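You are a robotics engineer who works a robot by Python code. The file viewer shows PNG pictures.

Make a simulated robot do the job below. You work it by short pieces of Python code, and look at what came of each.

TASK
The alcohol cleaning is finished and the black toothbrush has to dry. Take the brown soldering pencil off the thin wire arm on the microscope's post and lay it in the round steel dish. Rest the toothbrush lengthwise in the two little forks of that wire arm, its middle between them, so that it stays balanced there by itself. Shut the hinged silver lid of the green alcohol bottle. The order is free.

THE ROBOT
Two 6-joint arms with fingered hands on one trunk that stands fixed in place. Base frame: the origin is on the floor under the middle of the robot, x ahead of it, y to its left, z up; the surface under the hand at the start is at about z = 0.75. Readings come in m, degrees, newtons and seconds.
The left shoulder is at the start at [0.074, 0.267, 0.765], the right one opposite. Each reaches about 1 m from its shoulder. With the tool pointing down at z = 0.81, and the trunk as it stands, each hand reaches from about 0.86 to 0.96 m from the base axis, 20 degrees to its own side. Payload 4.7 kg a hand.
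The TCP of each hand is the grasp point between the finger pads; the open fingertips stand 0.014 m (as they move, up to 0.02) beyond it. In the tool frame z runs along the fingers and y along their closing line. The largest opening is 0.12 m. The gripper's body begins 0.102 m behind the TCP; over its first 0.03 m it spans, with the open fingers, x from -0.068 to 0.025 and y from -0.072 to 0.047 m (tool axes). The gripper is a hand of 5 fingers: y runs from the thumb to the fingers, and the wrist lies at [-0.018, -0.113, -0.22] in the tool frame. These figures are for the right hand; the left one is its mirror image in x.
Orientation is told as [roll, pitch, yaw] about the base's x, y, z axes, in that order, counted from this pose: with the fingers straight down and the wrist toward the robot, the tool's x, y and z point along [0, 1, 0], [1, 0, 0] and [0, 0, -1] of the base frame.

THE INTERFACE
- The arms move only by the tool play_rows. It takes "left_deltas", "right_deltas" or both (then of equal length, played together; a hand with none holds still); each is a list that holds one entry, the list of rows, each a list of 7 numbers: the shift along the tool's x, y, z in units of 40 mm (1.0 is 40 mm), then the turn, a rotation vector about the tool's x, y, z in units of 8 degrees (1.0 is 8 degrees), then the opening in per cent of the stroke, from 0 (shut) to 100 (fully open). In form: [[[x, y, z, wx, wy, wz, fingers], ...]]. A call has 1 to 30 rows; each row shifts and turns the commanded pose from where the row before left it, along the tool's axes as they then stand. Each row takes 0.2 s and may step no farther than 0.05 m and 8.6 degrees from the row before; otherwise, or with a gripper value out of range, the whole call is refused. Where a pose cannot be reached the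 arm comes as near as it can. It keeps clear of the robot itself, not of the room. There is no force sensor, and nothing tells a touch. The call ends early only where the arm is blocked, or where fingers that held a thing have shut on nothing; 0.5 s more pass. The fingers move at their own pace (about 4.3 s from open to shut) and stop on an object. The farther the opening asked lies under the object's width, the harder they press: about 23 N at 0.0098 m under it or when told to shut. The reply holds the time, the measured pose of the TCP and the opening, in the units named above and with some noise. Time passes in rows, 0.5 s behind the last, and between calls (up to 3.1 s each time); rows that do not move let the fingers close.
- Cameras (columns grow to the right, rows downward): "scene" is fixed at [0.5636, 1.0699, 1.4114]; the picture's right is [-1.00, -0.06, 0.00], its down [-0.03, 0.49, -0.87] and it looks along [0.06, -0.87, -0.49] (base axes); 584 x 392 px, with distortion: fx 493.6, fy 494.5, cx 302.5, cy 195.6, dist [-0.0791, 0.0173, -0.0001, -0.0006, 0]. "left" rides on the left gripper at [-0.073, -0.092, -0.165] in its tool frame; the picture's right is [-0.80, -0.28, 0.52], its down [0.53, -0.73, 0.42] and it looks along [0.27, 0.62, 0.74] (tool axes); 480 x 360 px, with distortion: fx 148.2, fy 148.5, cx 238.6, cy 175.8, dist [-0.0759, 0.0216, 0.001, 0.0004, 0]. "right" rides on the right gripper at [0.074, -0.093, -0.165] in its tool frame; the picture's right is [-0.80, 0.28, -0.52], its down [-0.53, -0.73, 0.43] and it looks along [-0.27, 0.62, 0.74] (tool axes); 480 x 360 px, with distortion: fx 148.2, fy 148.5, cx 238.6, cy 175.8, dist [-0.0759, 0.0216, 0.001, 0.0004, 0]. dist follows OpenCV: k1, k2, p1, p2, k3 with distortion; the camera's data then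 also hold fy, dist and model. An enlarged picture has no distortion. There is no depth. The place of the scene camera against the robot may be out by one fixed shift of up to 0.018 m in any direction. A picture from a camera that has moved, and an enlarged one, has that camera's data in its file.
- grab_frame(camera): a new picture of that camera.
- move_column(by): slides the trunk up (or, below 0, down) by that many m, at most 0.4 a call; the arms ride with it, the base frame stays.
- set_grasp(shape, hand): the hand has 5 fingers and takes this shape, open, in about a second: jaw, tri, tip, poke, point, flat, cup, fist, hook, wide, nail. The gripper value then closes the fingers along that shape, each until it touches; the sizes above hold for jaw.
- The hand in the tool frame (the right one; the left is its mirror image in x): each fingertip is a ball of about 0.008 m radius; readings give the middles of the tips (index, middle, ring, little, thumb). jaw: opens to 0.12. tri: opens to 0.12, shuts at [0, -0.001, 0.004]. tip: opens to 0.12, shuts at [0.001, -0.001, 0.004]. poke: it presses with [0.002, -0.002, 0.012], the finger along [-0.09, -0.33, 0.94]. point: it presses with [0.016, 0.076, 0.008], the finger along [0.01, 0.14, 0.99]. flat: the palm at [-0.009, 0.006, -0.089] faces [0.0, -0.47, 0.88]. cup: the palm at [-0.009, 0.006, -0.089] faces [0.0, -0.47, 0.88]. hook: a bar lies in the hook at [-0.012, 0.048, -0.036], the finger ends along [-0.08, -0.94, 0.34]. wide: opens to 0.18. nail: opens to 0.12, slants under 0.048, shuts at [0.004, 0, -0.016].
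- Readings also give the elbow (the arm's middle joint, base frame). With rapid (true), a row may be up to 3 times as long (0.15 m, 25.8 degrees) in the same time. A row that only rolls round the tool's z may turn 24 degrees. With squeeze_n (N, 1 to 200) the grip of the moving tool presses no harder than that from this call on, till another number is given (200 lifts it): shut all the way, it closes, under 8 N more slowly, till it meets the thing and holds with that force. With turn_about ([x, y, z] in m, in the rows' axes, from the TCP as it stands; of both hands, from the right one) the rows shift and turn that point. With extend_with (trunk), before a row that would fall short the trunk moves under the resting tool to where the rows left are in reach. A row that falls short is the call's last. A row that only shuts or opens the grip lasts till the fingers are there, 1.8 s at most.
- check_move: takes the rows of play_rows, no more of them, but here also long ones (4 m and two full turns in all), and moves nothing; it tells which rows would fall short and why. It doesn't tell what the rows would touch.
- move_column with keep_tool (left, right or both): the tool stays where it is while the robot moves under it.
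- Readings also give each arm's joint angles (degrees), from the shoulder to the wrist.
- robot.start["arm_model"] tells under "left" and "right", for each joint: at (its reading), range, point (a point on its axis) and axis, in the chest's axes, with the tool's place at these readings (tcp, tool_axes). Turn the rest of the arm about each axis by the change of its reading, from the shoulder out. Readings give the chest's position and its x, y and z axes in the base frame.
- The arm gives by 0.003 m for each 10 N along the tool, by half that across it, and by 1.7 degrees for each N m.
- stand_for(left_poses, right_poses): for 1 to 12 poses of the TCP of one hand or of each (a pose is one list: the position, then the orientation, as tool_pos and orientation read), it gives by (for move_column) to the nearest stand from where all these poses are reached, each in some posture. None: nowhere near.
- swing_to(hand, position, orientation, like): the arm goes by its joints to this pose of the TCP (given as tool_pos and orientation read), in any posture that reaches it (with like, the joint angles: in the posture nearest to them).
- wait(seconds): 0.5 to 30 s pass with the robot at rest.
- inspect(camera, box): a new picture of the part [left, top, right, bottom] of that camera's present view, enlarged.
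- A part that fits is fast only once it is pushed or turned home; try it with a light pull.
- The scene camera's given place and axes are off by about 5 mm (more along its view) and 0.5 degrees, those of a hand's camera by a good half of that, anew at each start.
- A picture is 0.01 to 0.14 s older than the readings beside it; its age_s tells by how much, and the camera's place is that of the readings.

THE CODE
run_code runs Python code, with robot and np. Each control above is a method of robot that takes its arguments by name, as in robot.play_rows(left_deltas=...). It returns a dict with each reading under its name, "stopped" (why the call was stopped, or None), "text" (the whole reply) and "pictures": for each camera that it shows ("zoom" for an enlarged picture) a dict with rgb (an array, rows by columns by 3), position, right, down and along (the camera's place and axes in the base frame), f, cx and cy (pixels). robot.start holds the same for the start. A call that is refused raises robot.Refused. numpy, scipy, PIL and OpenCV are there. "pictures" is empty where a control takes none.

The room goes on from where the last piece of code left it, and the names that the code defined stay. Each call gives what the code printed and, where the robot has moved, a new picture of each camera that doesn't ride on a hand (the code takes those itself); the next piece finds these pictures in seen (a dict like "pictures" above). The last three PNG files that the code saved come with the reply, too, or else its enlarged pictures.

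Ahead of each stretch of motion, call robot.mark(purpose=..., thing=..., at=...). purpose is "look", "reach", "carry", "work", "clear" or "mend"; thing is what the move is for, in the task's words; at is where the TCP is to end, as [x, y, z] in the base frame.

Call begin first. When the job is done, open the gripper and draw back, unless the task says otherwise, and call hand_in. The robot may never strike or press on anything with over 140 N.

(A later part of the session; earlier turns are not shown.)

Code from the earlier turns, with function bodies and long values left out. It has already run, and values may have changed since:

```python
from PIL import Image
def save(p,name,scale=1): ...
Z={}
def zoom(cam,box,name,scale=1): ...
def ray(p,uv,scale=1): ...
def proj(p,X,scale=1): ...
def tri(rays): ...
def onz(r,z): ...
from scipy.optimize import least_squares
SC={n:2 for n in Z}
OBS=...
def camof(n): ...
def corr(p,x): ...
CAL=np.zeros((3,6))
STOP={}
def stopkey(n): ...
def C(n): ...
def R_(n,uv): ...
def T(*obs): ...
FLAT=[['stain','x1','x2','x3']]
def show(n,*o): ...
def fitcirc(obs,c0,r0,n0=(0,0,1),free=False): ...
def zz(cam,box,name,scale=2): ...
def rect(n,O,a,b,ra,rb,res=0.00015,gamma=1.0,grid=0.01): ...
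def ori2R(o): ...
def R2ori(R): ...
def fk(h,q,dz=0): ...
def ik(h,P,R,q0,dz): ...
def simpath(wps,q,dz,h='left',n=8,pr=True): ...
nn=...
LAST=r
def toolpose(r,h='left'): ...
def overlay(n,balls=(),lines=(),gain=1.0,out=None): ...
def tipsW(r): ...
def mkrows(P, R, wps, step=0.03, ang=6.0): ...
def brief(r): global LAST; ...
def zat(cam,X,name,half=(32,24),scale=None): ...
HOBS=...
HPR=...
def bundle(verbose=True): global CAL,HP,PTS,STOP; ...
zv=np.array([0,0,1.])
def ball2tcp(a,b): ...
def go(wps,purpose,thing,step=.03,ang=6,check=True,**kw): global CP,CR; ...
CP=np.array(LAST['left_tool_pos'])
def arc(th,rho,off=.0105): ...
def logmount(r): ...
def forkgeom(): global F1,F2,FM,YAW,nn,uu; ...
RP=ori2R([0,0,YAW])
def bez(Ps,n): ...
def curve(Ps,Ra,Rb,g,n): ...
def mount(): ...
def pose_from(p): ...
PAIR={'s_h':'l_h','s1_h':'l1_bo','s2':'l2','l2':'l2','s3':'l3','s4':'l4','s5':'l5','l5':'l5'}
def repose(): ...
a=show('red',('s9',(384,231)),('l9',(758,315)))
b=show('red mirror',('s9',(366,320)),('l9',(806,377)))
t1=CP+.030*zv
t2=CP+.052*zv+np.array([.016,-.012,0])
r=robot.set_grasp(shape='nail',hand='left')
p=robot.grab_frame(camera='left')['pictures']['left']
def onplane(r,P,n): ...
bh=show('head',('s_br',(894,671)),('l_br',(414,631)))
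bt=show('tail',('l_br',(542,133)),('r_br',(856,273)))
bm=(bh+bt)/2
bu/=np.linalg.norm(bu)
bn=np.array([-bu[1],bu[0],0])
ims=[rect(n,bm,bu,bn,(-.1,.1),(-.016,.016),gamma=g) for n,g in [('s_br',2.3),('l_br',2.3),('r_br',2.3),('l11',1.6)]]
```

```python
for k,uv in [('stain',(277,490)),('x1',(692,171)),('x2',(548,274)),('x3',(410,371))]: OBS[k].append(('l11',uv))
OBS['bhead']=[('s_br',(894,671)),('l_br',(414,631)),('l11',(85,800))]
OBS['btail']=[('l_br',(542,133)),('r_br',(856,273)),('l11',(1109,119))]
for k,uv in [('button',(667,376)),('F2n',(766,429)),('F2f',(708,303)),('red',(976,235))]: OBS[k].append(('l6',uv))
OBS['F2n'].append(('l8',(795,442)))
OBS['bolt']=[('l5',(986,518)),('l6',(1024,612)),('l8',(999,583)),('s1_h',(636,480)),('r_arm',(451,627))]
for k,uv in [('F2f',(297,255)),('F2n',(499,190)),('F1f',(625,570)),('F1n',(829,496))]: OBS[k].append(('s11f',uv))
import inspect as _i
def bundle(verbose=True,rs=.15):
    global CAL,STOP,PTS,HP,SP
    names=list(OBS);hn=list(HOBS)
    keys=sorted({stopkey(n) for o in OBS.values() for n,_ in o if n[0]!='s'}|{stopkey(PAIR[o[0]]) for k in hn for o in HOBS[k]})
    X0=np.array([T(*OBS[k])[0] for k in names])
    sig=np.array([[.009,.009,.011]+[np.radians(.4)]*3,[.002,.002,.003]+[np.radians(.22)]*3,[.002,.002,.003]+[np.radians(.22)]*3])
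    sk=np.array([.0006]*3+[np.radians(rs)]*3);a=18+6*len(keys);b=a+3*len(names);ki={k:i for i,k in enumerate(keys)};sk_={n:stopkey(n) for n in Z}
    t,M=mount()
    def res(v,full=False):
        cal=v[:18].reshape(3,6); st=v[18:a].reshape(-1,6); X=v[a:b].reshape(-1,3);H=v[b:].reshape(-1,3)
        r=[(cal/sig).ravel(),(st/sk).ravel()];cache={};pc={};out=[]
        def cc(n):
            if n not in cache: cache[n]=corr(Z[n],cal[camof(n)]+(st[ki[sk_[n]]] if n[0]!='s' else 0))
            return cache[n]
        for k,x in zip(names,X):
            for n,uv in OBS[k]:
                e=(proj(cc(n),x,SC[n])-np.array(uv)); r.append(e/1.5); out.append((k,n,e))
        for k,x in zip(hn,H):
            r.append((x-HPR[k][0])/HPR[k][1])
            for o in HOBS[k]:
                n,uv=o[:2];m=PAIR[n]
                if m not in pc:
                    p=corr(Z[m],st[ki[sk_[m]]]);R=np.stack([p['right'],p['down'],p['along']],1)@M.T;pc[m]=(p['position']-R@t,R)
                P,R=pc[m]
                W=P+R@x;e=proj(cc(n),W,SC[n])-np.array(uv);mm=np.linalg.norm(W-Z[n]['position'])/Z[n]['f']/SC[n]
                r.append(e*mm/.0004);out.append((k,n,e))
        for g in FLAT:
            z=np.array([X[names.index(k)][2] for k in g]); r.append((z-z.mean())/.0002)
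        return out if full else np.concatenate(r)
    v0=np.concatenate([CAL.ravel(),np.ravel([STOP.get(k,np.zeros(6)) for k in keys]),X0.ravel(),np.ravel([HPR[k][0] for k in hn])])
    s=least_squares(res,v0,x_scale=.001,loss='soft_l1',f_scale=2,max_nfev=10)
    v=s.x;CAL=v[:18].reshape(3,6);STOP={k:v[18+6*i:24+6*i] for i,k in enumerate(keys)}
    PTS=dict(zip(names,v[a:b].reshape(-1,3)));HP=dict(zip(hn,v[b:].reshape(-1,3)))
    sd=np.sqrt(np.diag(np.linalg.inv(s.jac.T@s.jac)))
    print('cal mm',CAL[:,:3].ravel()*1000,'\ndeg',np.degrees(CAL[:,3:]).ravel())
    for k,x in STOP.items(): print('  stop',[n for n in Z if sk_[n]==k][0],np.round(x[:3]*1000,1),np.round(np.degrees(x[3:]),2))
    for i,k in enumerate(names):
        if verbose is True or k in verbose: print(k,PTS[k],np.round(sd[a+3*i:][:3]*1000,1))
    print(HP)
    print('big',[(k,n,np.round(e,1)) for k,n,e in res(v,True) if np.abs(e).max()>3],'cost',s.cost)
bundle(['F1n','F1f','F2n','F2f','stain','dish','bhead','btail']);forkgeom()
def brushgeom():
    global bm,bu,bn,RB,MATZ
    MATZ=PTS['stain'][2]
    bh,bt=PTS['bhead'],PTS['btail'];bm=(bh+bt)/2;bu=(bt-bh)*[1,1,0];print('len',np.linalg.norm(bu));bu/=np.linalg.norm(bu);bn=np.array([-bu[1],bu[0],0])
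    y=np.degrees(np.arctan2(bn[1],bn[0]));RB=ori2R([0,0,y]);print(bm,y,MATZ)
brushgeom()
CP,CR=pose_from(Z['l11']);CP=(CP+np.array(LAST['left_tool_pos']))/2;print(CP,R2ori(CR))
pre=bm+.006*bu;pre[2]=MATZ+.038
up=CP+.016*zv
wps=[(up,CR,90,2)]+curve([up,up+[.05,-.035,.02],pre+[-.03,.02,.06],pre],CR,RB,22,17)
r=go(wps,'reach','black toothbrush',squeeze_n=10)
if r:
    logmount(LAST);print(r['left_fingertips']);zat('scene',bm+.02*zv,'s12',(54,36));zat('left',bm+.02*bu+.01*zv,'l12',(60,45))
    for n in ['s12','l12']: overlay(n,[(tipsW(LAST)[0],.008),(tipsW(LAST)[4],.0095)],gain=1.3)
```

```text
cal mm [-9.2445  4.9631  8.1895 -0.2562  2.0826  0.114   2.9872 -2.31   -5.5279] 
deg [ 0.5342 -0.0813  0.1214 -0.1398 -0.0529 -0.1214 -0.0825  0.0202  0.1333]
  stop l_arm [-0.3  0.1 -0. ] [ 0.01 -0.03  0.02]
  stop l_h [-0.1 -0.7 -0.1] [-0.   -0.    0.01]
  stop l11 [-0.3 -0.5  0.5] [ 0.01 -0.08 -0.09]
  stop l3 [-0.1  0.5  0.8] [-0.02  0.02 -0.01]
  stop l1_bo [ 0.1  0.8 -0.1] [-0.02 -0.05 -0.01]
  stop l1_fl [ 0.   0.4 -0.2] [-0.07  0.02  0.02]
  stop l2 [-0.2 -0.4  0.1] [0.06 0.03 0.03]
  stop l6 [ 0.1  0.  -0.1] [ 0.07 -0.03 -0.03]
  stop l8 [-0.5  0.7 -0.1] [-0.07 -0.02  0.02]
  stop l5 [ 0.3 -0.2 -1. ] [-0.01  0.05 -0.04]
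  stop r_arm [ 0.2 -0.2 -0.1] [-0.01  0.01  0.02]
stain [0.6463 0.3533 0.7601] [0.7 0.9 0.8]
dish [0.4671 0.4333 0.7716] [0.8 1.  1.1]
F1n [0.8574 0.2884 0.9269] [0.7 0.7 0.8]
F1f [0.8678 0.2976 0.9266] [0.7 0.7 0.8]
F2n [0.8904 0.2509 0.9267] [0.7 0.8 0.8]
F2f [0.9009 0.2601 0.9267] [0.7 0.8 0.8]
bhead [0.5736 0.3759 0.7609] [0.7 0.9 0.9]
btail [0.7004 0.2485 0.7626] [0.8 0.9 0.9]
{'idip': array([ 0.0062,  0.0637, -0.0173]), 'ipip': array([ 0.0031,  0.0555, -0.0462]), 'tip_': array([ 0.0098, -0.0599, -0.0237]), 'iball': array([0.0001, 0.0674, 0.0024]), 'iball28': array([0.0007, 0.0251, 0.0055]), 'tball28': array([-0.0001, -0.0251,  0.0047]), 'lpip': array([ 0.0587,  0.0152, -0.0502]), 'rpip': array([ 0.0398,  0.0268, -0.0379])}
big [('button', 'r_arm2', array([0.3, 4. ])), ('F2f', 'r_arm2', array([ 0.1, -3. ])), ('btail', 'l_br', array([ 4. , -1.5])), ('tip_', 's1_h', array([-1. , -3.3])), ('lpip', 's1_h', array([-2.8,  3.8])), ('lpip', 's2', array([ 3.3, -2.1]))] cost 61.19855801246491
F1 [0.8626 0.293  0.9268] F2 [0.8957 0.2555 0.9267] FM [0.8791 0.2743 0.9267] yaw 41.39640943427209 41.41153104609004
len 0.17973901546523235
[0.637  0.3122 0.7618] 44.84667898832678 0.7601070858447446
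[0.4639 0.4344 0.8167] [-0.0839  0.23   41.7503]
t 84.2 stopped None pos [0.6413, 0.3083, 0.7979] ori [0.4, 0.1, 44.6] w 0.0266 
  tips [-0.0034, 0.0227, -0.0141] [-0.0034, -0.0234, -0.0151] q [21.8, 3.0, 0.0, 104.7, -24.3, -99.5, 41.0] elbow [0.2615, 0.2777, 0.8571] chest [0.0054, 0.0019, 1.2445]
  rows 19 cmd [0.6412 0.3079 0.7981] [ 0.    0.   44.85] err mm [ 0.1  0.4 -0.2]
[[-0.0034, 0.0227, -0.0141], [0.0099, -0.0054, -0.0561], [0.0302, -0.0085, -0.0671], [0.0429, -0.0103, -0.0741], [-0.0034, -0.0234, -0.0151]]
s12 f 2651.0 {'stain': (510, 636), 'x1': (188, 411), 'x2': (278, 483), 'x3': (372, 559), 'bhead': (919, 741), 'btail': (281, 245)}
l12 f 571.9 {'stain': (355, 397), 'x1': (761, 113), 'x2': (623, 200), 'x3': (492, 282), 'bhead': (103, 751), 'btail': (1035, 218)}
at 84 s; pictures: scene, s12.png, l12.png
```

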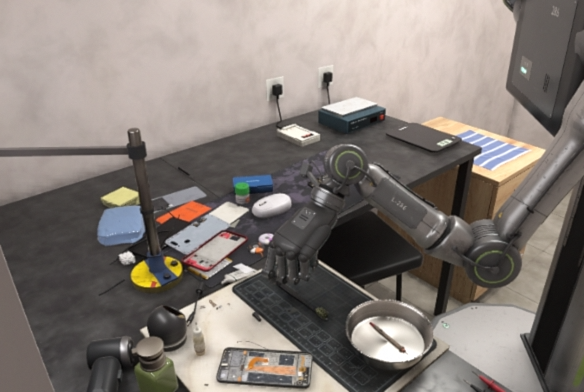

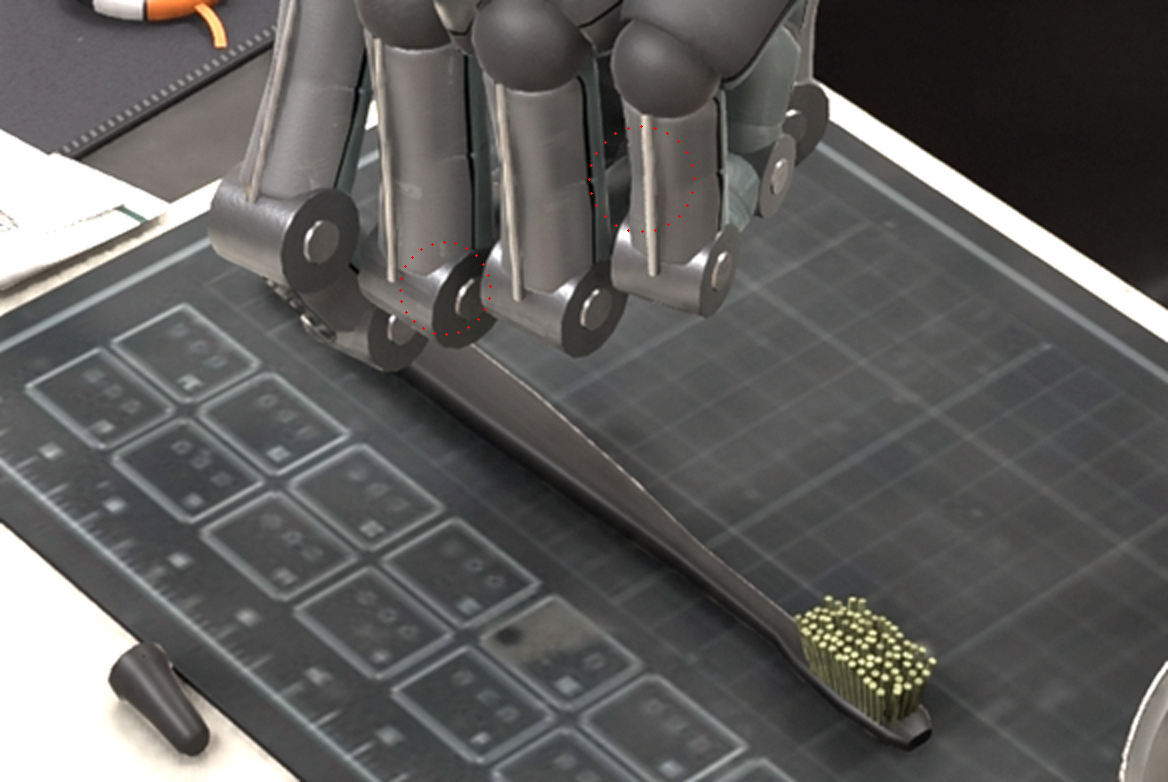

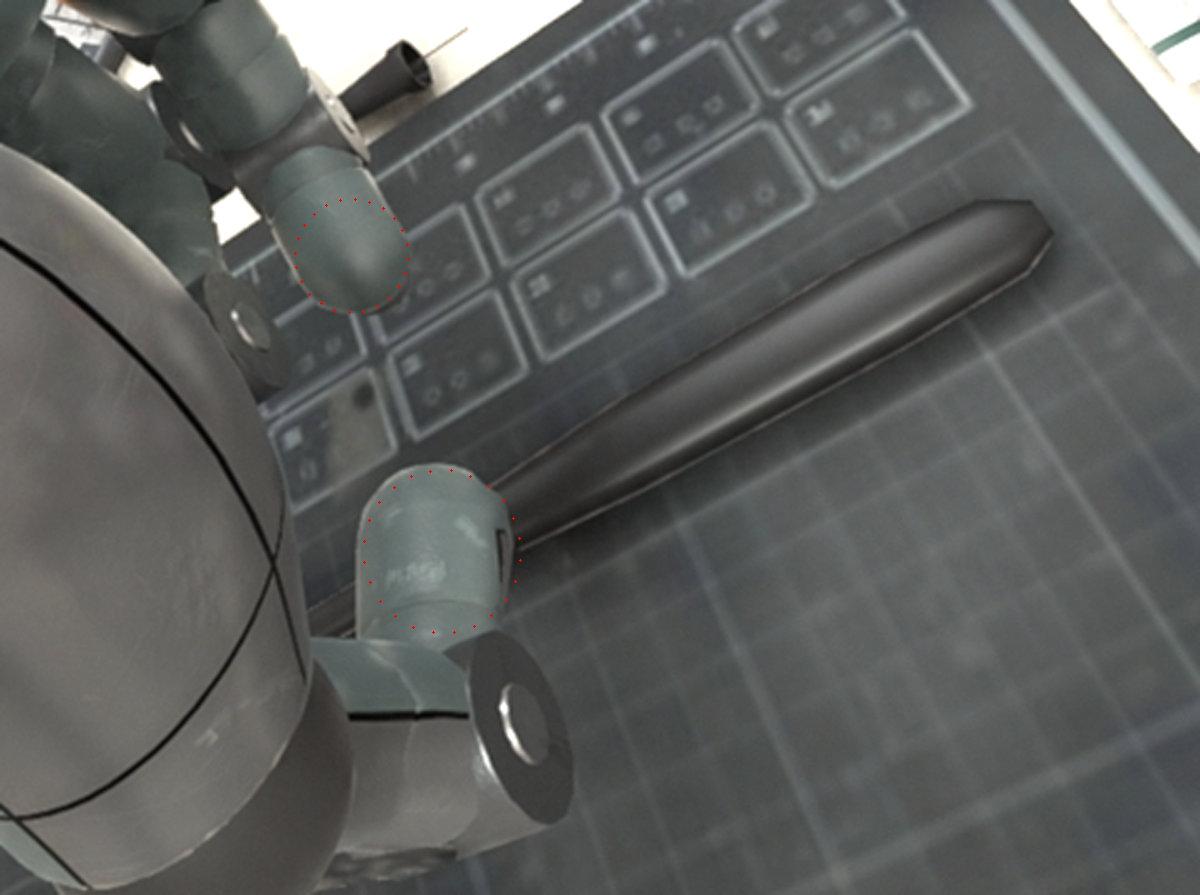

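```python
for k,uv in [('stain',(361,398)),('x1',(771,112)),('x2',(634,198)),('x3',(502,281)),('btail',(1042,216))]: OBS[k].append(('l12',uv))
PAIR.update(s12='l12',l12='l12')
HOBS['nball']=[('l12',(352,254),0,0)];HPR['nball']=([-.0034,.0227,-.0141],.0006)
bundle(['F1n','F2n','stain','bhead','btail']);brushgeom()
def truepose(n):
    p=corr(Z[n],STOP.get(stopkey(n),np.zeros(6)));return pose_from(p)
Pn,Rn=truepose('l12');print(Pn,R2ori(Rn),CP)
OFF=(Pn+np.array(LAST['left_tool_pos']))/2-CP
O=bm.copy();O[2]=MATZ+.0035
ims=[rect(n,O,bu,bn,(-.1,.1),(-.016,.016),gamma=g) for n,g in [('s_br',2.3),('l_br',2.3),('l11',1.6),('l12',1.6)]]
Image.fromarray(np.vstack(ims)).save('rb.png')
```

```text
cal mm [-8.1973  5.7477  8.3995  0.5345  2.0378  0.2112  3.4471 -2.0478 -4.6795] 
deg [ 0.5559 -0.1733  0.1474 -0.1429 -0.068  -0.2078 -0.0217  0.0445  0.06  ]
  stop l_arm [-0.2  0.1  0.1] [-0.   -0.03  0.03]
  stop l_h [-0.  -0.5 -0.2] [-0.02  0.    0.03]
  stop l11 [ 0.2 -0.2  0.4] [-0.05 -0.04 -0.12]
  stop l12 [-0.3  0.1  0.1] [ 0.   -0.09  0.03]
  stop l3 [-0.1  0.2  0.6] [-0.03  0.02 -0.02]
  stop l1_bo [ 0.1  1.  -0.2] [-0.   -0.05 -0.05]
  stop l1_fl [ 0.   0.2 -0.1] [-0.09  0.03  0.03]
  stop l2 [-0.  -0.4 -0.1] [0.08 0.01 0.02]
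  stop l6 [ 0.3 -0.1 -0.1] [ 0.13 -0.02 -0.05]
  stop l8 [-0.3  0.4 -0. ] [-0.07 -0.01 -0.  ]
  stop l5 [ 0.4 -0.4 -0.2] [ 0.    0.13 -0.  ]
  stop r_arm [ 0.2 -0.2 -0.1] [-0.01  0.02  0.03]
stain [0.6469 0.3525 0.7589] [0.6 0.7 0.7]
F1n [0.8582 0.2878 0.9261] [0.6 0.6 0.6]
F2n [0.8913 0.2504 0.926 ] [0.6 0.6 0.7]
bhead [0.5741 0.375  0.7595] [0.6 0.8 0.8]
btail [0.7011 0.2477 0.7619] [0.7 0.7 0.8]
{'idip': array([ 0.0064,  0.0642, -0.0169]), 'ipip': array([ 0.0043,  0.0558, -0.0465]), 'tip_': array([ 0.0099, -0.0596, -0.0233]), 'iball': array([-0.0003,  0.0677,  0.0031]), 'iball28': array([-0.    ,  0.0248,  0.0056]), 'tball28': array([-0.0002, -0.0252,  0.0044]), 'lpip': array([ 0.0625,  0.016 , -0.0527]), 'rpip': array([ 0.0446,  0.028 , -0.0408]), 'nball': array([-0.0031,  0.0227, -0.0142])}
big [('button', 'r_arm2', array([0.2, 4. ])), ('F2f', 'r_arm2', array([-0., -3.])), ('red', 'r_arm2', array([-3.1,  0.9])), ('btail', 'l_br', array([ 3.5, -1.7]))] cost 57.77016767336367
len 0.17977768226099225
[0.6376 0.3114 0.7607] 44.930234825998156 0.7589296833713084
[0.6416 0.3073 0.7984] [ 0.2664  0.0962 44.6779] [0.6412 0.3079 0.7981]
at 84 s; pictures: rb.png
```

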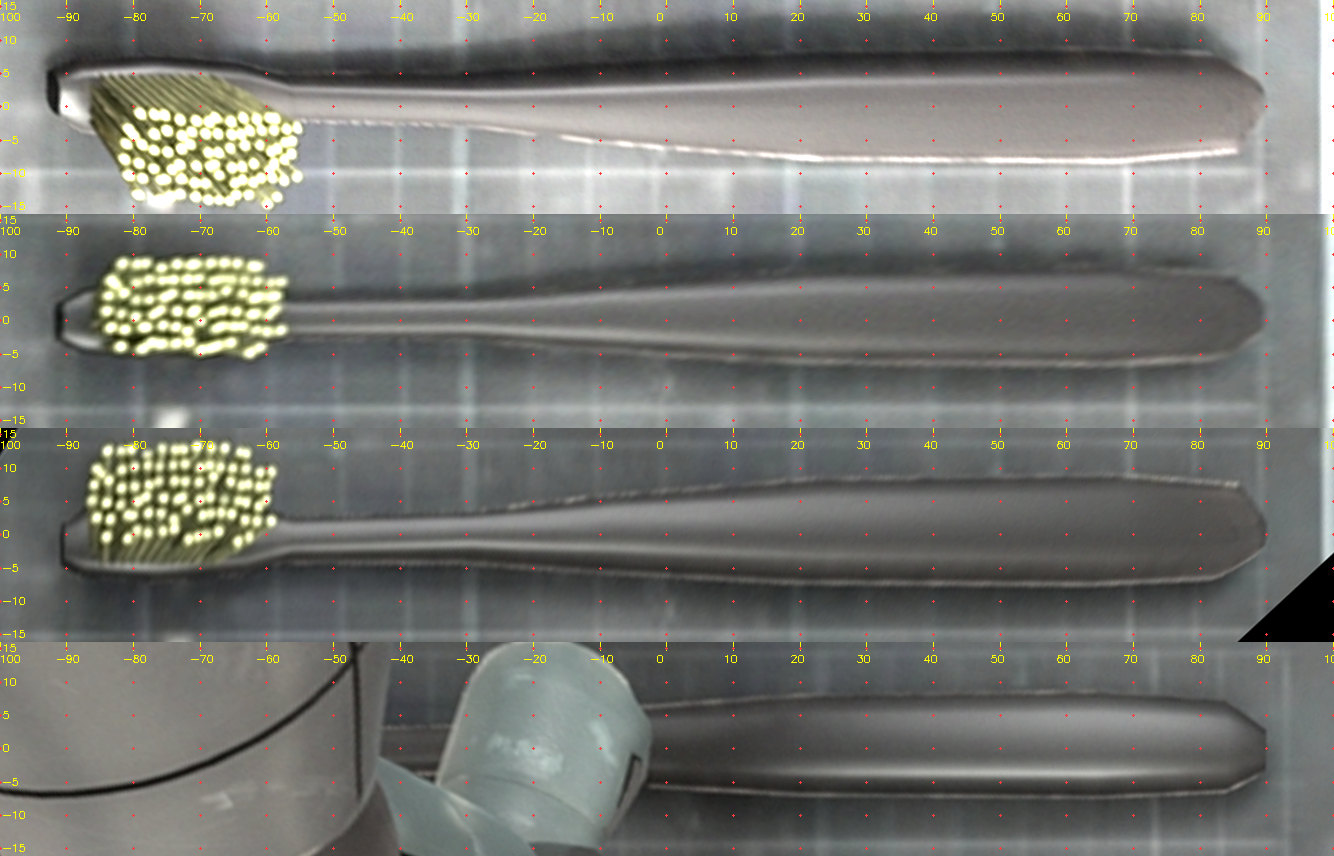

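```python
g=bm+.0065*bu+.0003*bn-OFF;g[2]=.7542
r=go([(g+.012*zv,RB,22,4),(g+.004*zv,RB,22,2),(g,RB,22,2)],'reach','black toothbrush')
if r:
    logmount(LAST);zat('scene',bm+.01*zv,'s13',(48,32));zat('left',bm+.025*bu+.004*zv,'l13',(48,36))
    print(pose_from(Z['l13'])[0],R2ori(pose_from(Z['l13'])[1]))
    for n in ['s13','l13']: overlay(n,[(tipsW(LAST)[0],.008),(tipsW(LAST)[4],.0095)],gain=1.4)
```

```text
t 86.2 stopped None pos [0.6422, 0.3071, 0.7531] ori [0.2, -0.1, 45.0] w 0.0267 
  tips [-0.003, 0.0221, -0.0144] [-0.0034, -0.0234, -0.0151] q [19.3, 2.0, 0.0, 99.9, -25.1, -92.6, 43.6] elbow [0.2422, 0.2715, 0.8494] chest [0.0053, 0.0019, 1.2445]
  rows 8 cmd [0.6422 0.3071 0.7542] [ 0.    0.   44.93] err mm [ 0.   0.  -1.1]
s13 f 2985.5 {'stain': (501, 619), 'x1': (138, 365), 'x2': (239, 447), 'x3': (345, 532), 'bhead': (962, 737), 'btail': (243, 177)}
l13 f 725.4 {'stain': (208, 410), 'x2': (593, 115), 'x3': (406, 240), 'btail': (1178, 108)}
[0.6419 0.3078 0.7539] [ 0.2475 -0.0062 44.9548]
at 86 s; pictures: scene, s13.png, l13.png
```

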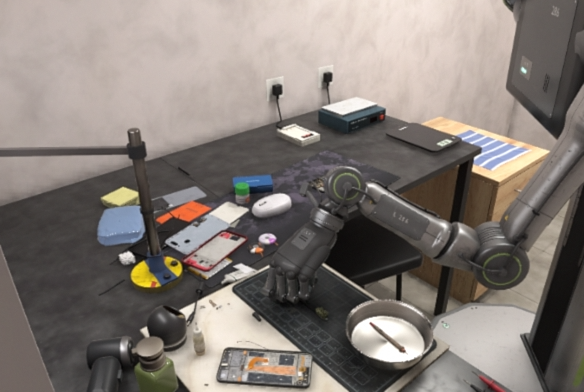

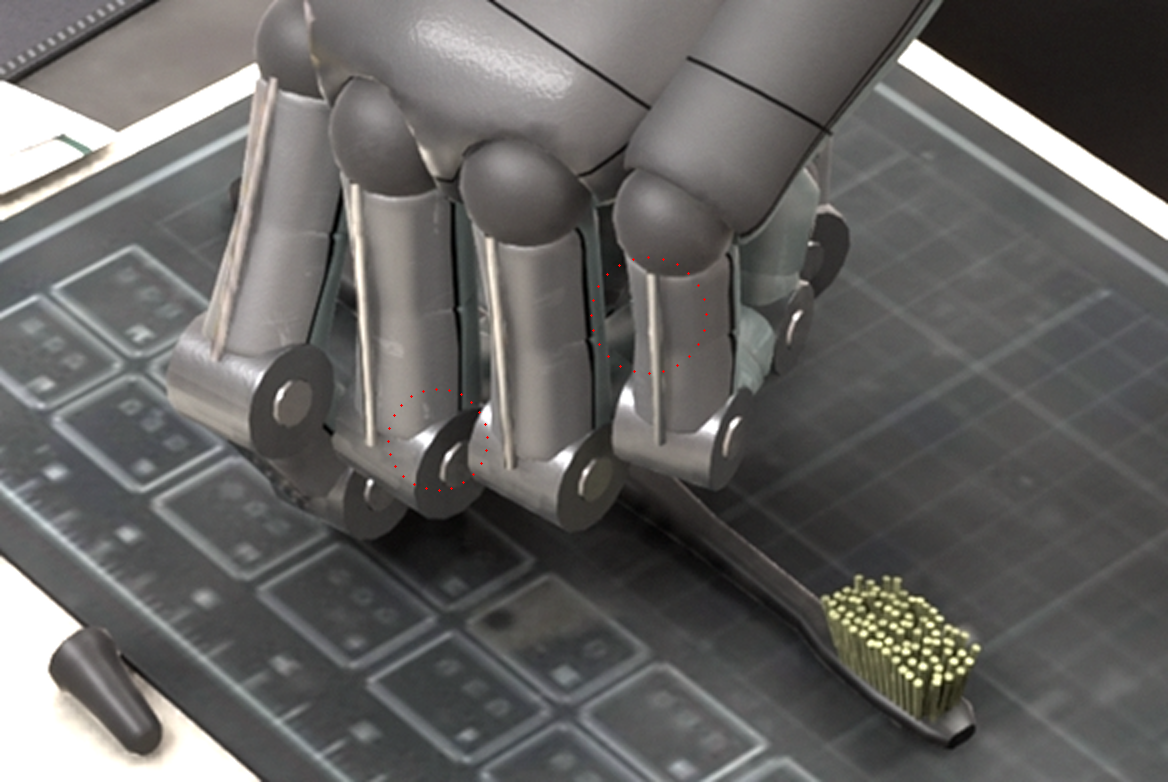

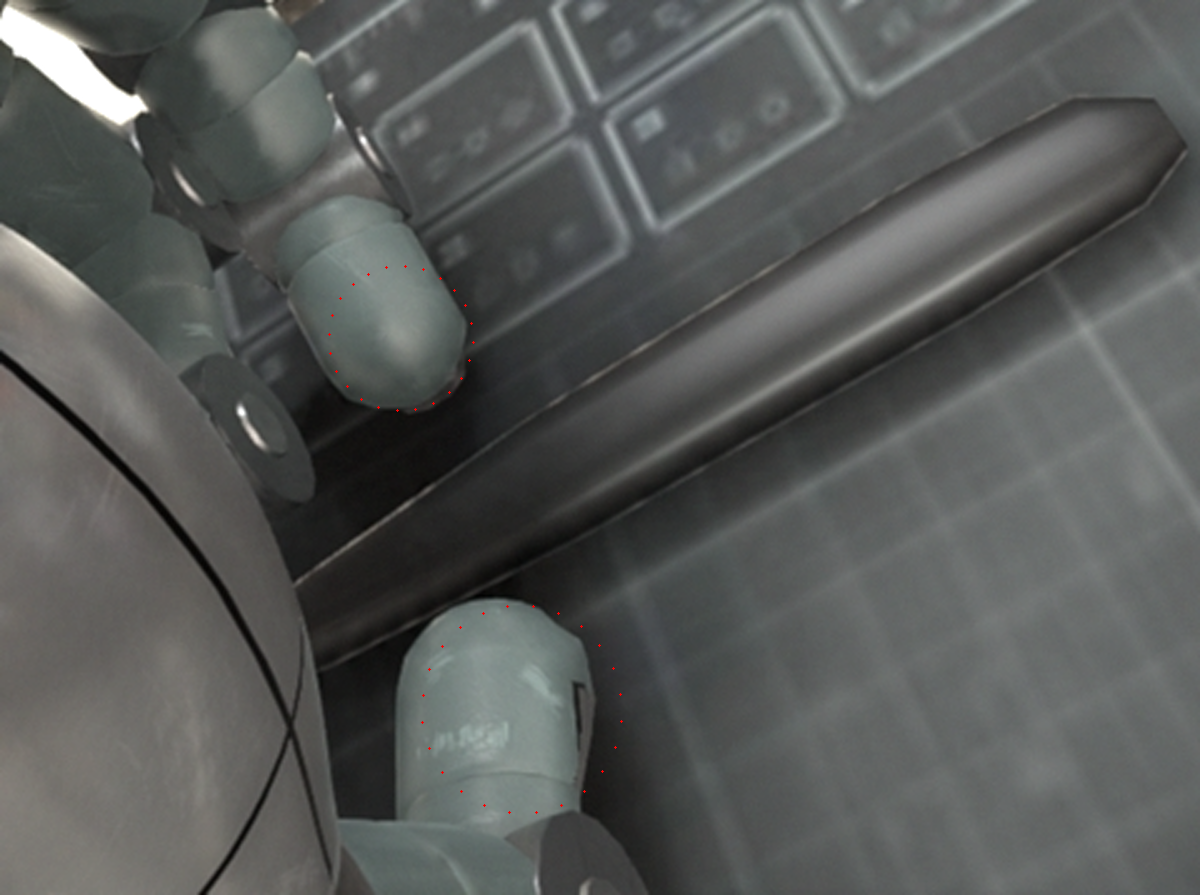

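```python
g=CP-.002*zv
r=go([(g,RB,22,2),(g,RB,0,3)],'reach','black toothbrush',check=False,squeeze_n=5)
logmount(LAST);zat('scene',bm+.01*zv,'s14',(48,32));zat('left',bm+.025*bu+.004*zv,'l14',(48,36))
print(pose_from(Z['l14'])[0],R2ori(pose_from(Z['l14'])[1]))
for n in ['s14','l14']: overlay(n,[],gain=1.4)
```

```text
t 89.0 stopped None pos [0.6413, 0.3076, 0.7525] ori [0.1, -0.2, 45.0] w 0.007 
  tips [-0.0053, 0.0112, -0.015] [-0.0023, -0.014, -0.0167] q [19.1, 2.0, 0.0, 99.9, -25.1, -92.3, 43.7] elbow [0.2439, 0.2733, 0.8518] chest [0.0049, 0.002, 1.2445]
  rows 5 cmd [0.6422 0.3071 0.7522] [ 0.    0.   44.93] err mm [-0.9  0.5  0.3]
s14 f 2985.5 {'stain': (501, 619), 'x1': (138, 365), 'x2': (239, 447), 'x3': (345, 532), 'bhead': (962, 737), 'btail': (243, 177)}
l14 f 726.3 {'stain': (210, 411), 'x2': (601, 114), 'x3': (411, 239), 'btail': (1193, 106)}
[0.6414 0.3082 0.7512] [-0.0731 -0.0323 45.0361]
at 89 s; pictures: scene, s14.png, l14.png
```

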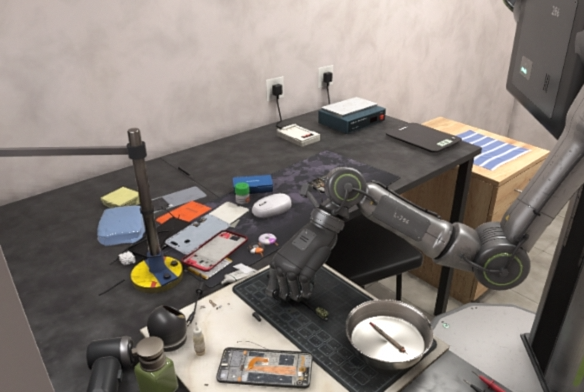

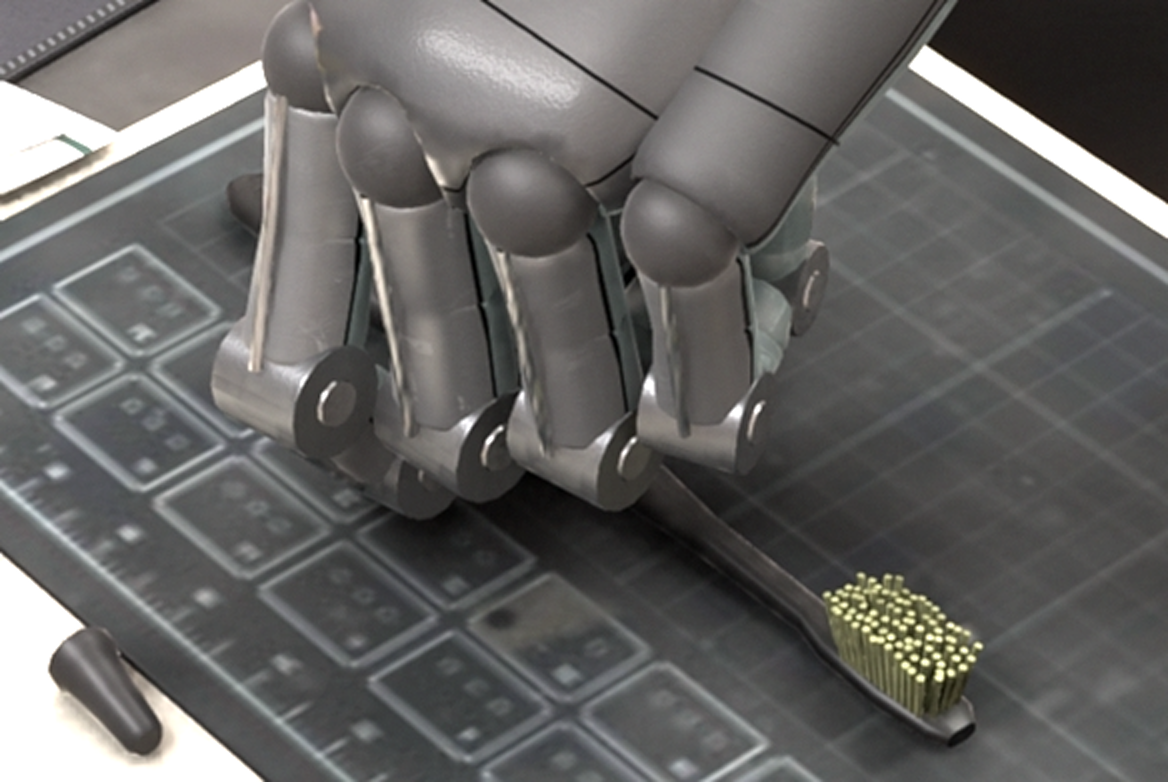

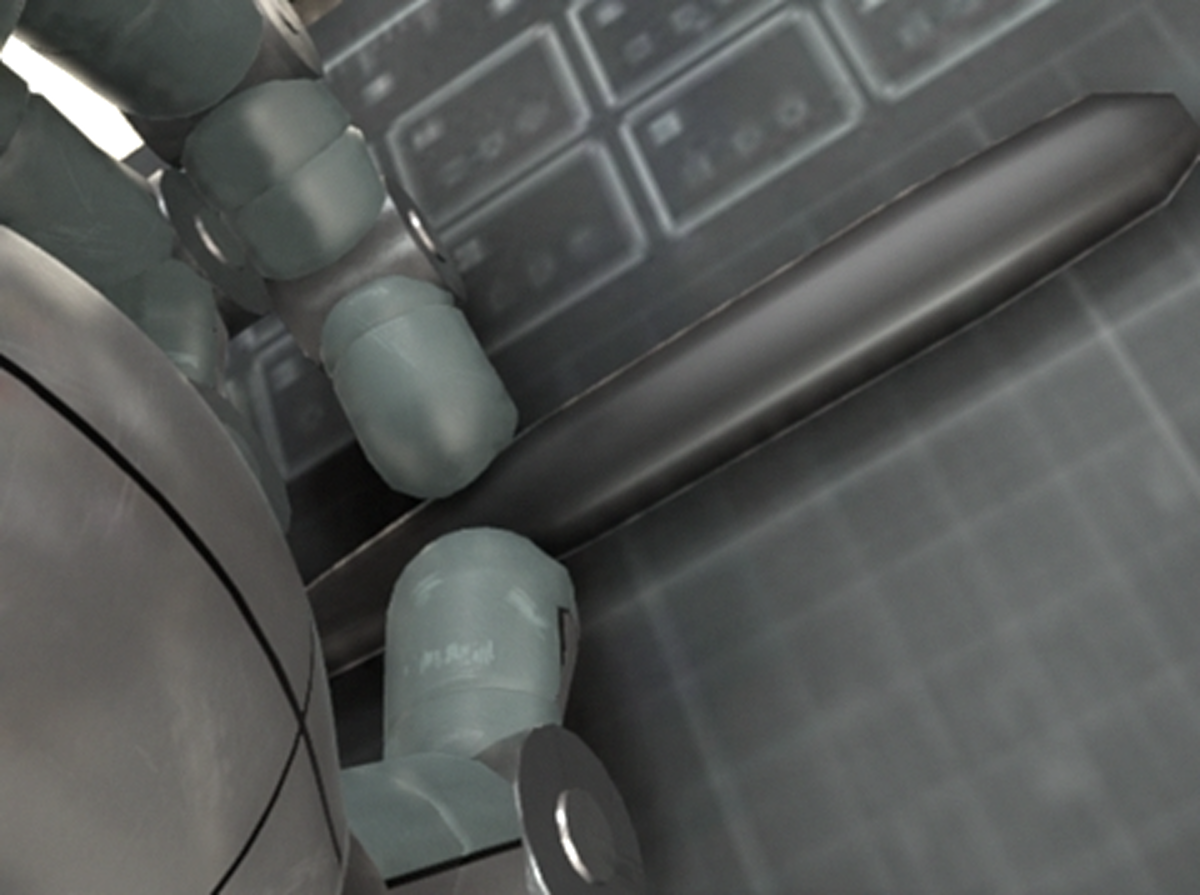

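```python
r=go([(CP+.004*zv,RB,0,1),(CP+.028*zv,RB,0,3)],'carry','black toothbrush',check=False)
logmount(LAST);zat('scene',bm+.025*zv,'s15',(48,32));zat('left',bm+.015*bu+.03*zv,'l15',(68,51))
print(pose_from(Z['l15'])[0],R2ori(pose_from(Z['l15'])[1]))
for n in ['s15','l15']: overlay(n,[],gain=1.4)
```

```text
t 90.4 stopped None pos [0.6411, 0.3061, 0.7789] ori [0.2, -0.1, 45.0] w 0.0062 
  tips [-0.0041, 0.0104, -0.0145] [-0.0023, -0.014, -0.0167] q [20.7, 2.5, 0.0, 102.9, -24.7, -96.6, 42.2] elbow [0.2542, 0.2746, 0.8549] chest [0.0053, 0.0019, 1.2444]
  rows 4 cmd [0.6422 0.3071 0.7802] [ 0.    0.   44.93] err mm [-1.1 -1.  -1.3]
s15 f 2985.5 {'stain': (501, 692), 'x1': (138, 438), 'x2': (239, 519), 'x3': (345, 604), 'btail': (243, 250)}
l15 f 506.7 {'stain': (471, 436), 'x1': (854, 167), 'x2': (724, 249), 'x3': (601, 327), 'bhead': (233, 766), 'btail': (1108, 259)}
[0.6418 0.3079 0.779 ] [ 0.1003  0.0366 44.9702]
at 90 s; pictures: scene, s15.png, l15.png
```

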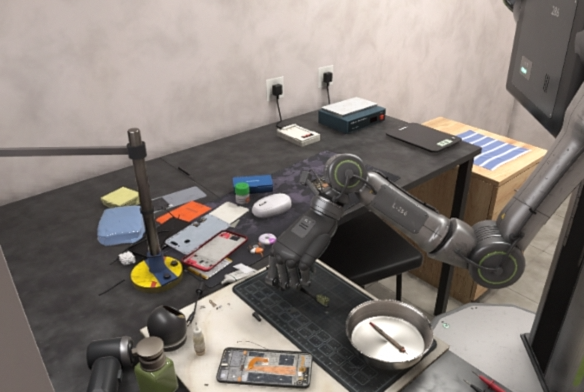

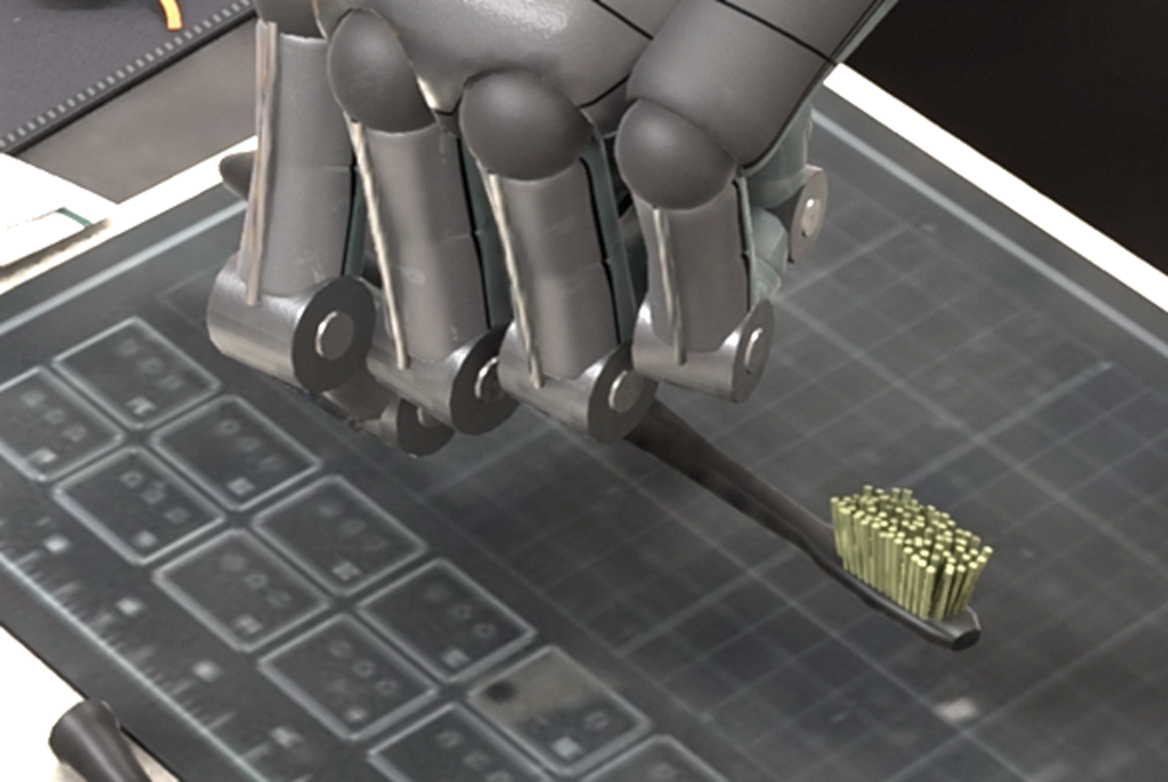

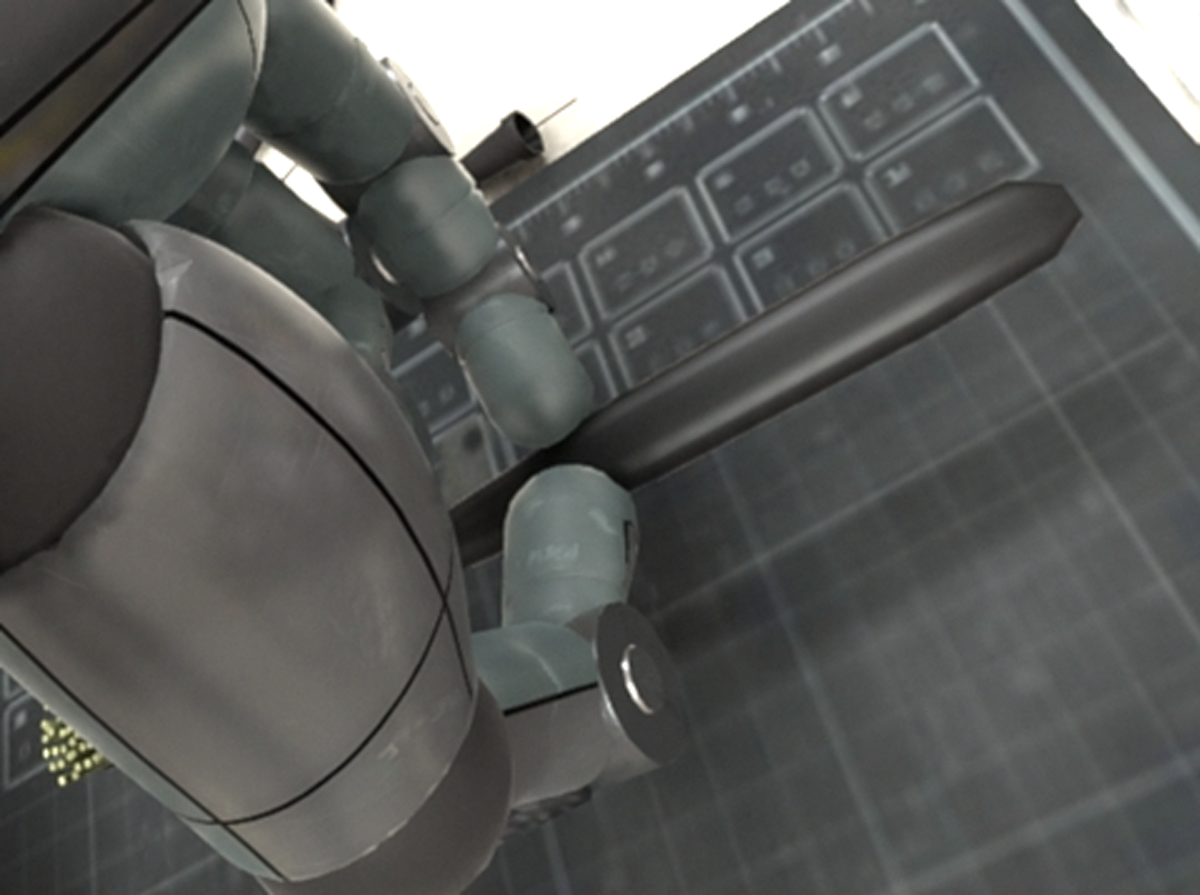

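```python
zat('scene',bm+.025*zv,'s16',(48,32));zat('left',bm+.015*bu+.03*zv,'l16',(68,51))
for n in ['s16','l16']: overlay(n,[],gain=1.4)
zat('right',bm+.03*zv,'r16',(40,30));overlay('r16',[],gain=1.4)
```

```text
s16 f 2985.5 {'stain': (501, 692), 'x1': (138, 438), 'x2': (239, 519), 'x3': (345, 604), 'btail': (243, 250)}
l16 f 506.7 {'stain': (471, 436), 'x1': (854, 167), 'x2': (724, 249), 'x3': (601, 327), 'bhead': (233, 766), 'btail': (1108, 259)}
r16 f 795.3 {'stain': (501, 378), 'x1': (857, 271), 'x2': (751, 298), 'x3': (639, 327), 'bhead': (187, 578), 'btail': (966, 359)}
at 90 s; pictures: s16.png, l16.png, r16.png
```

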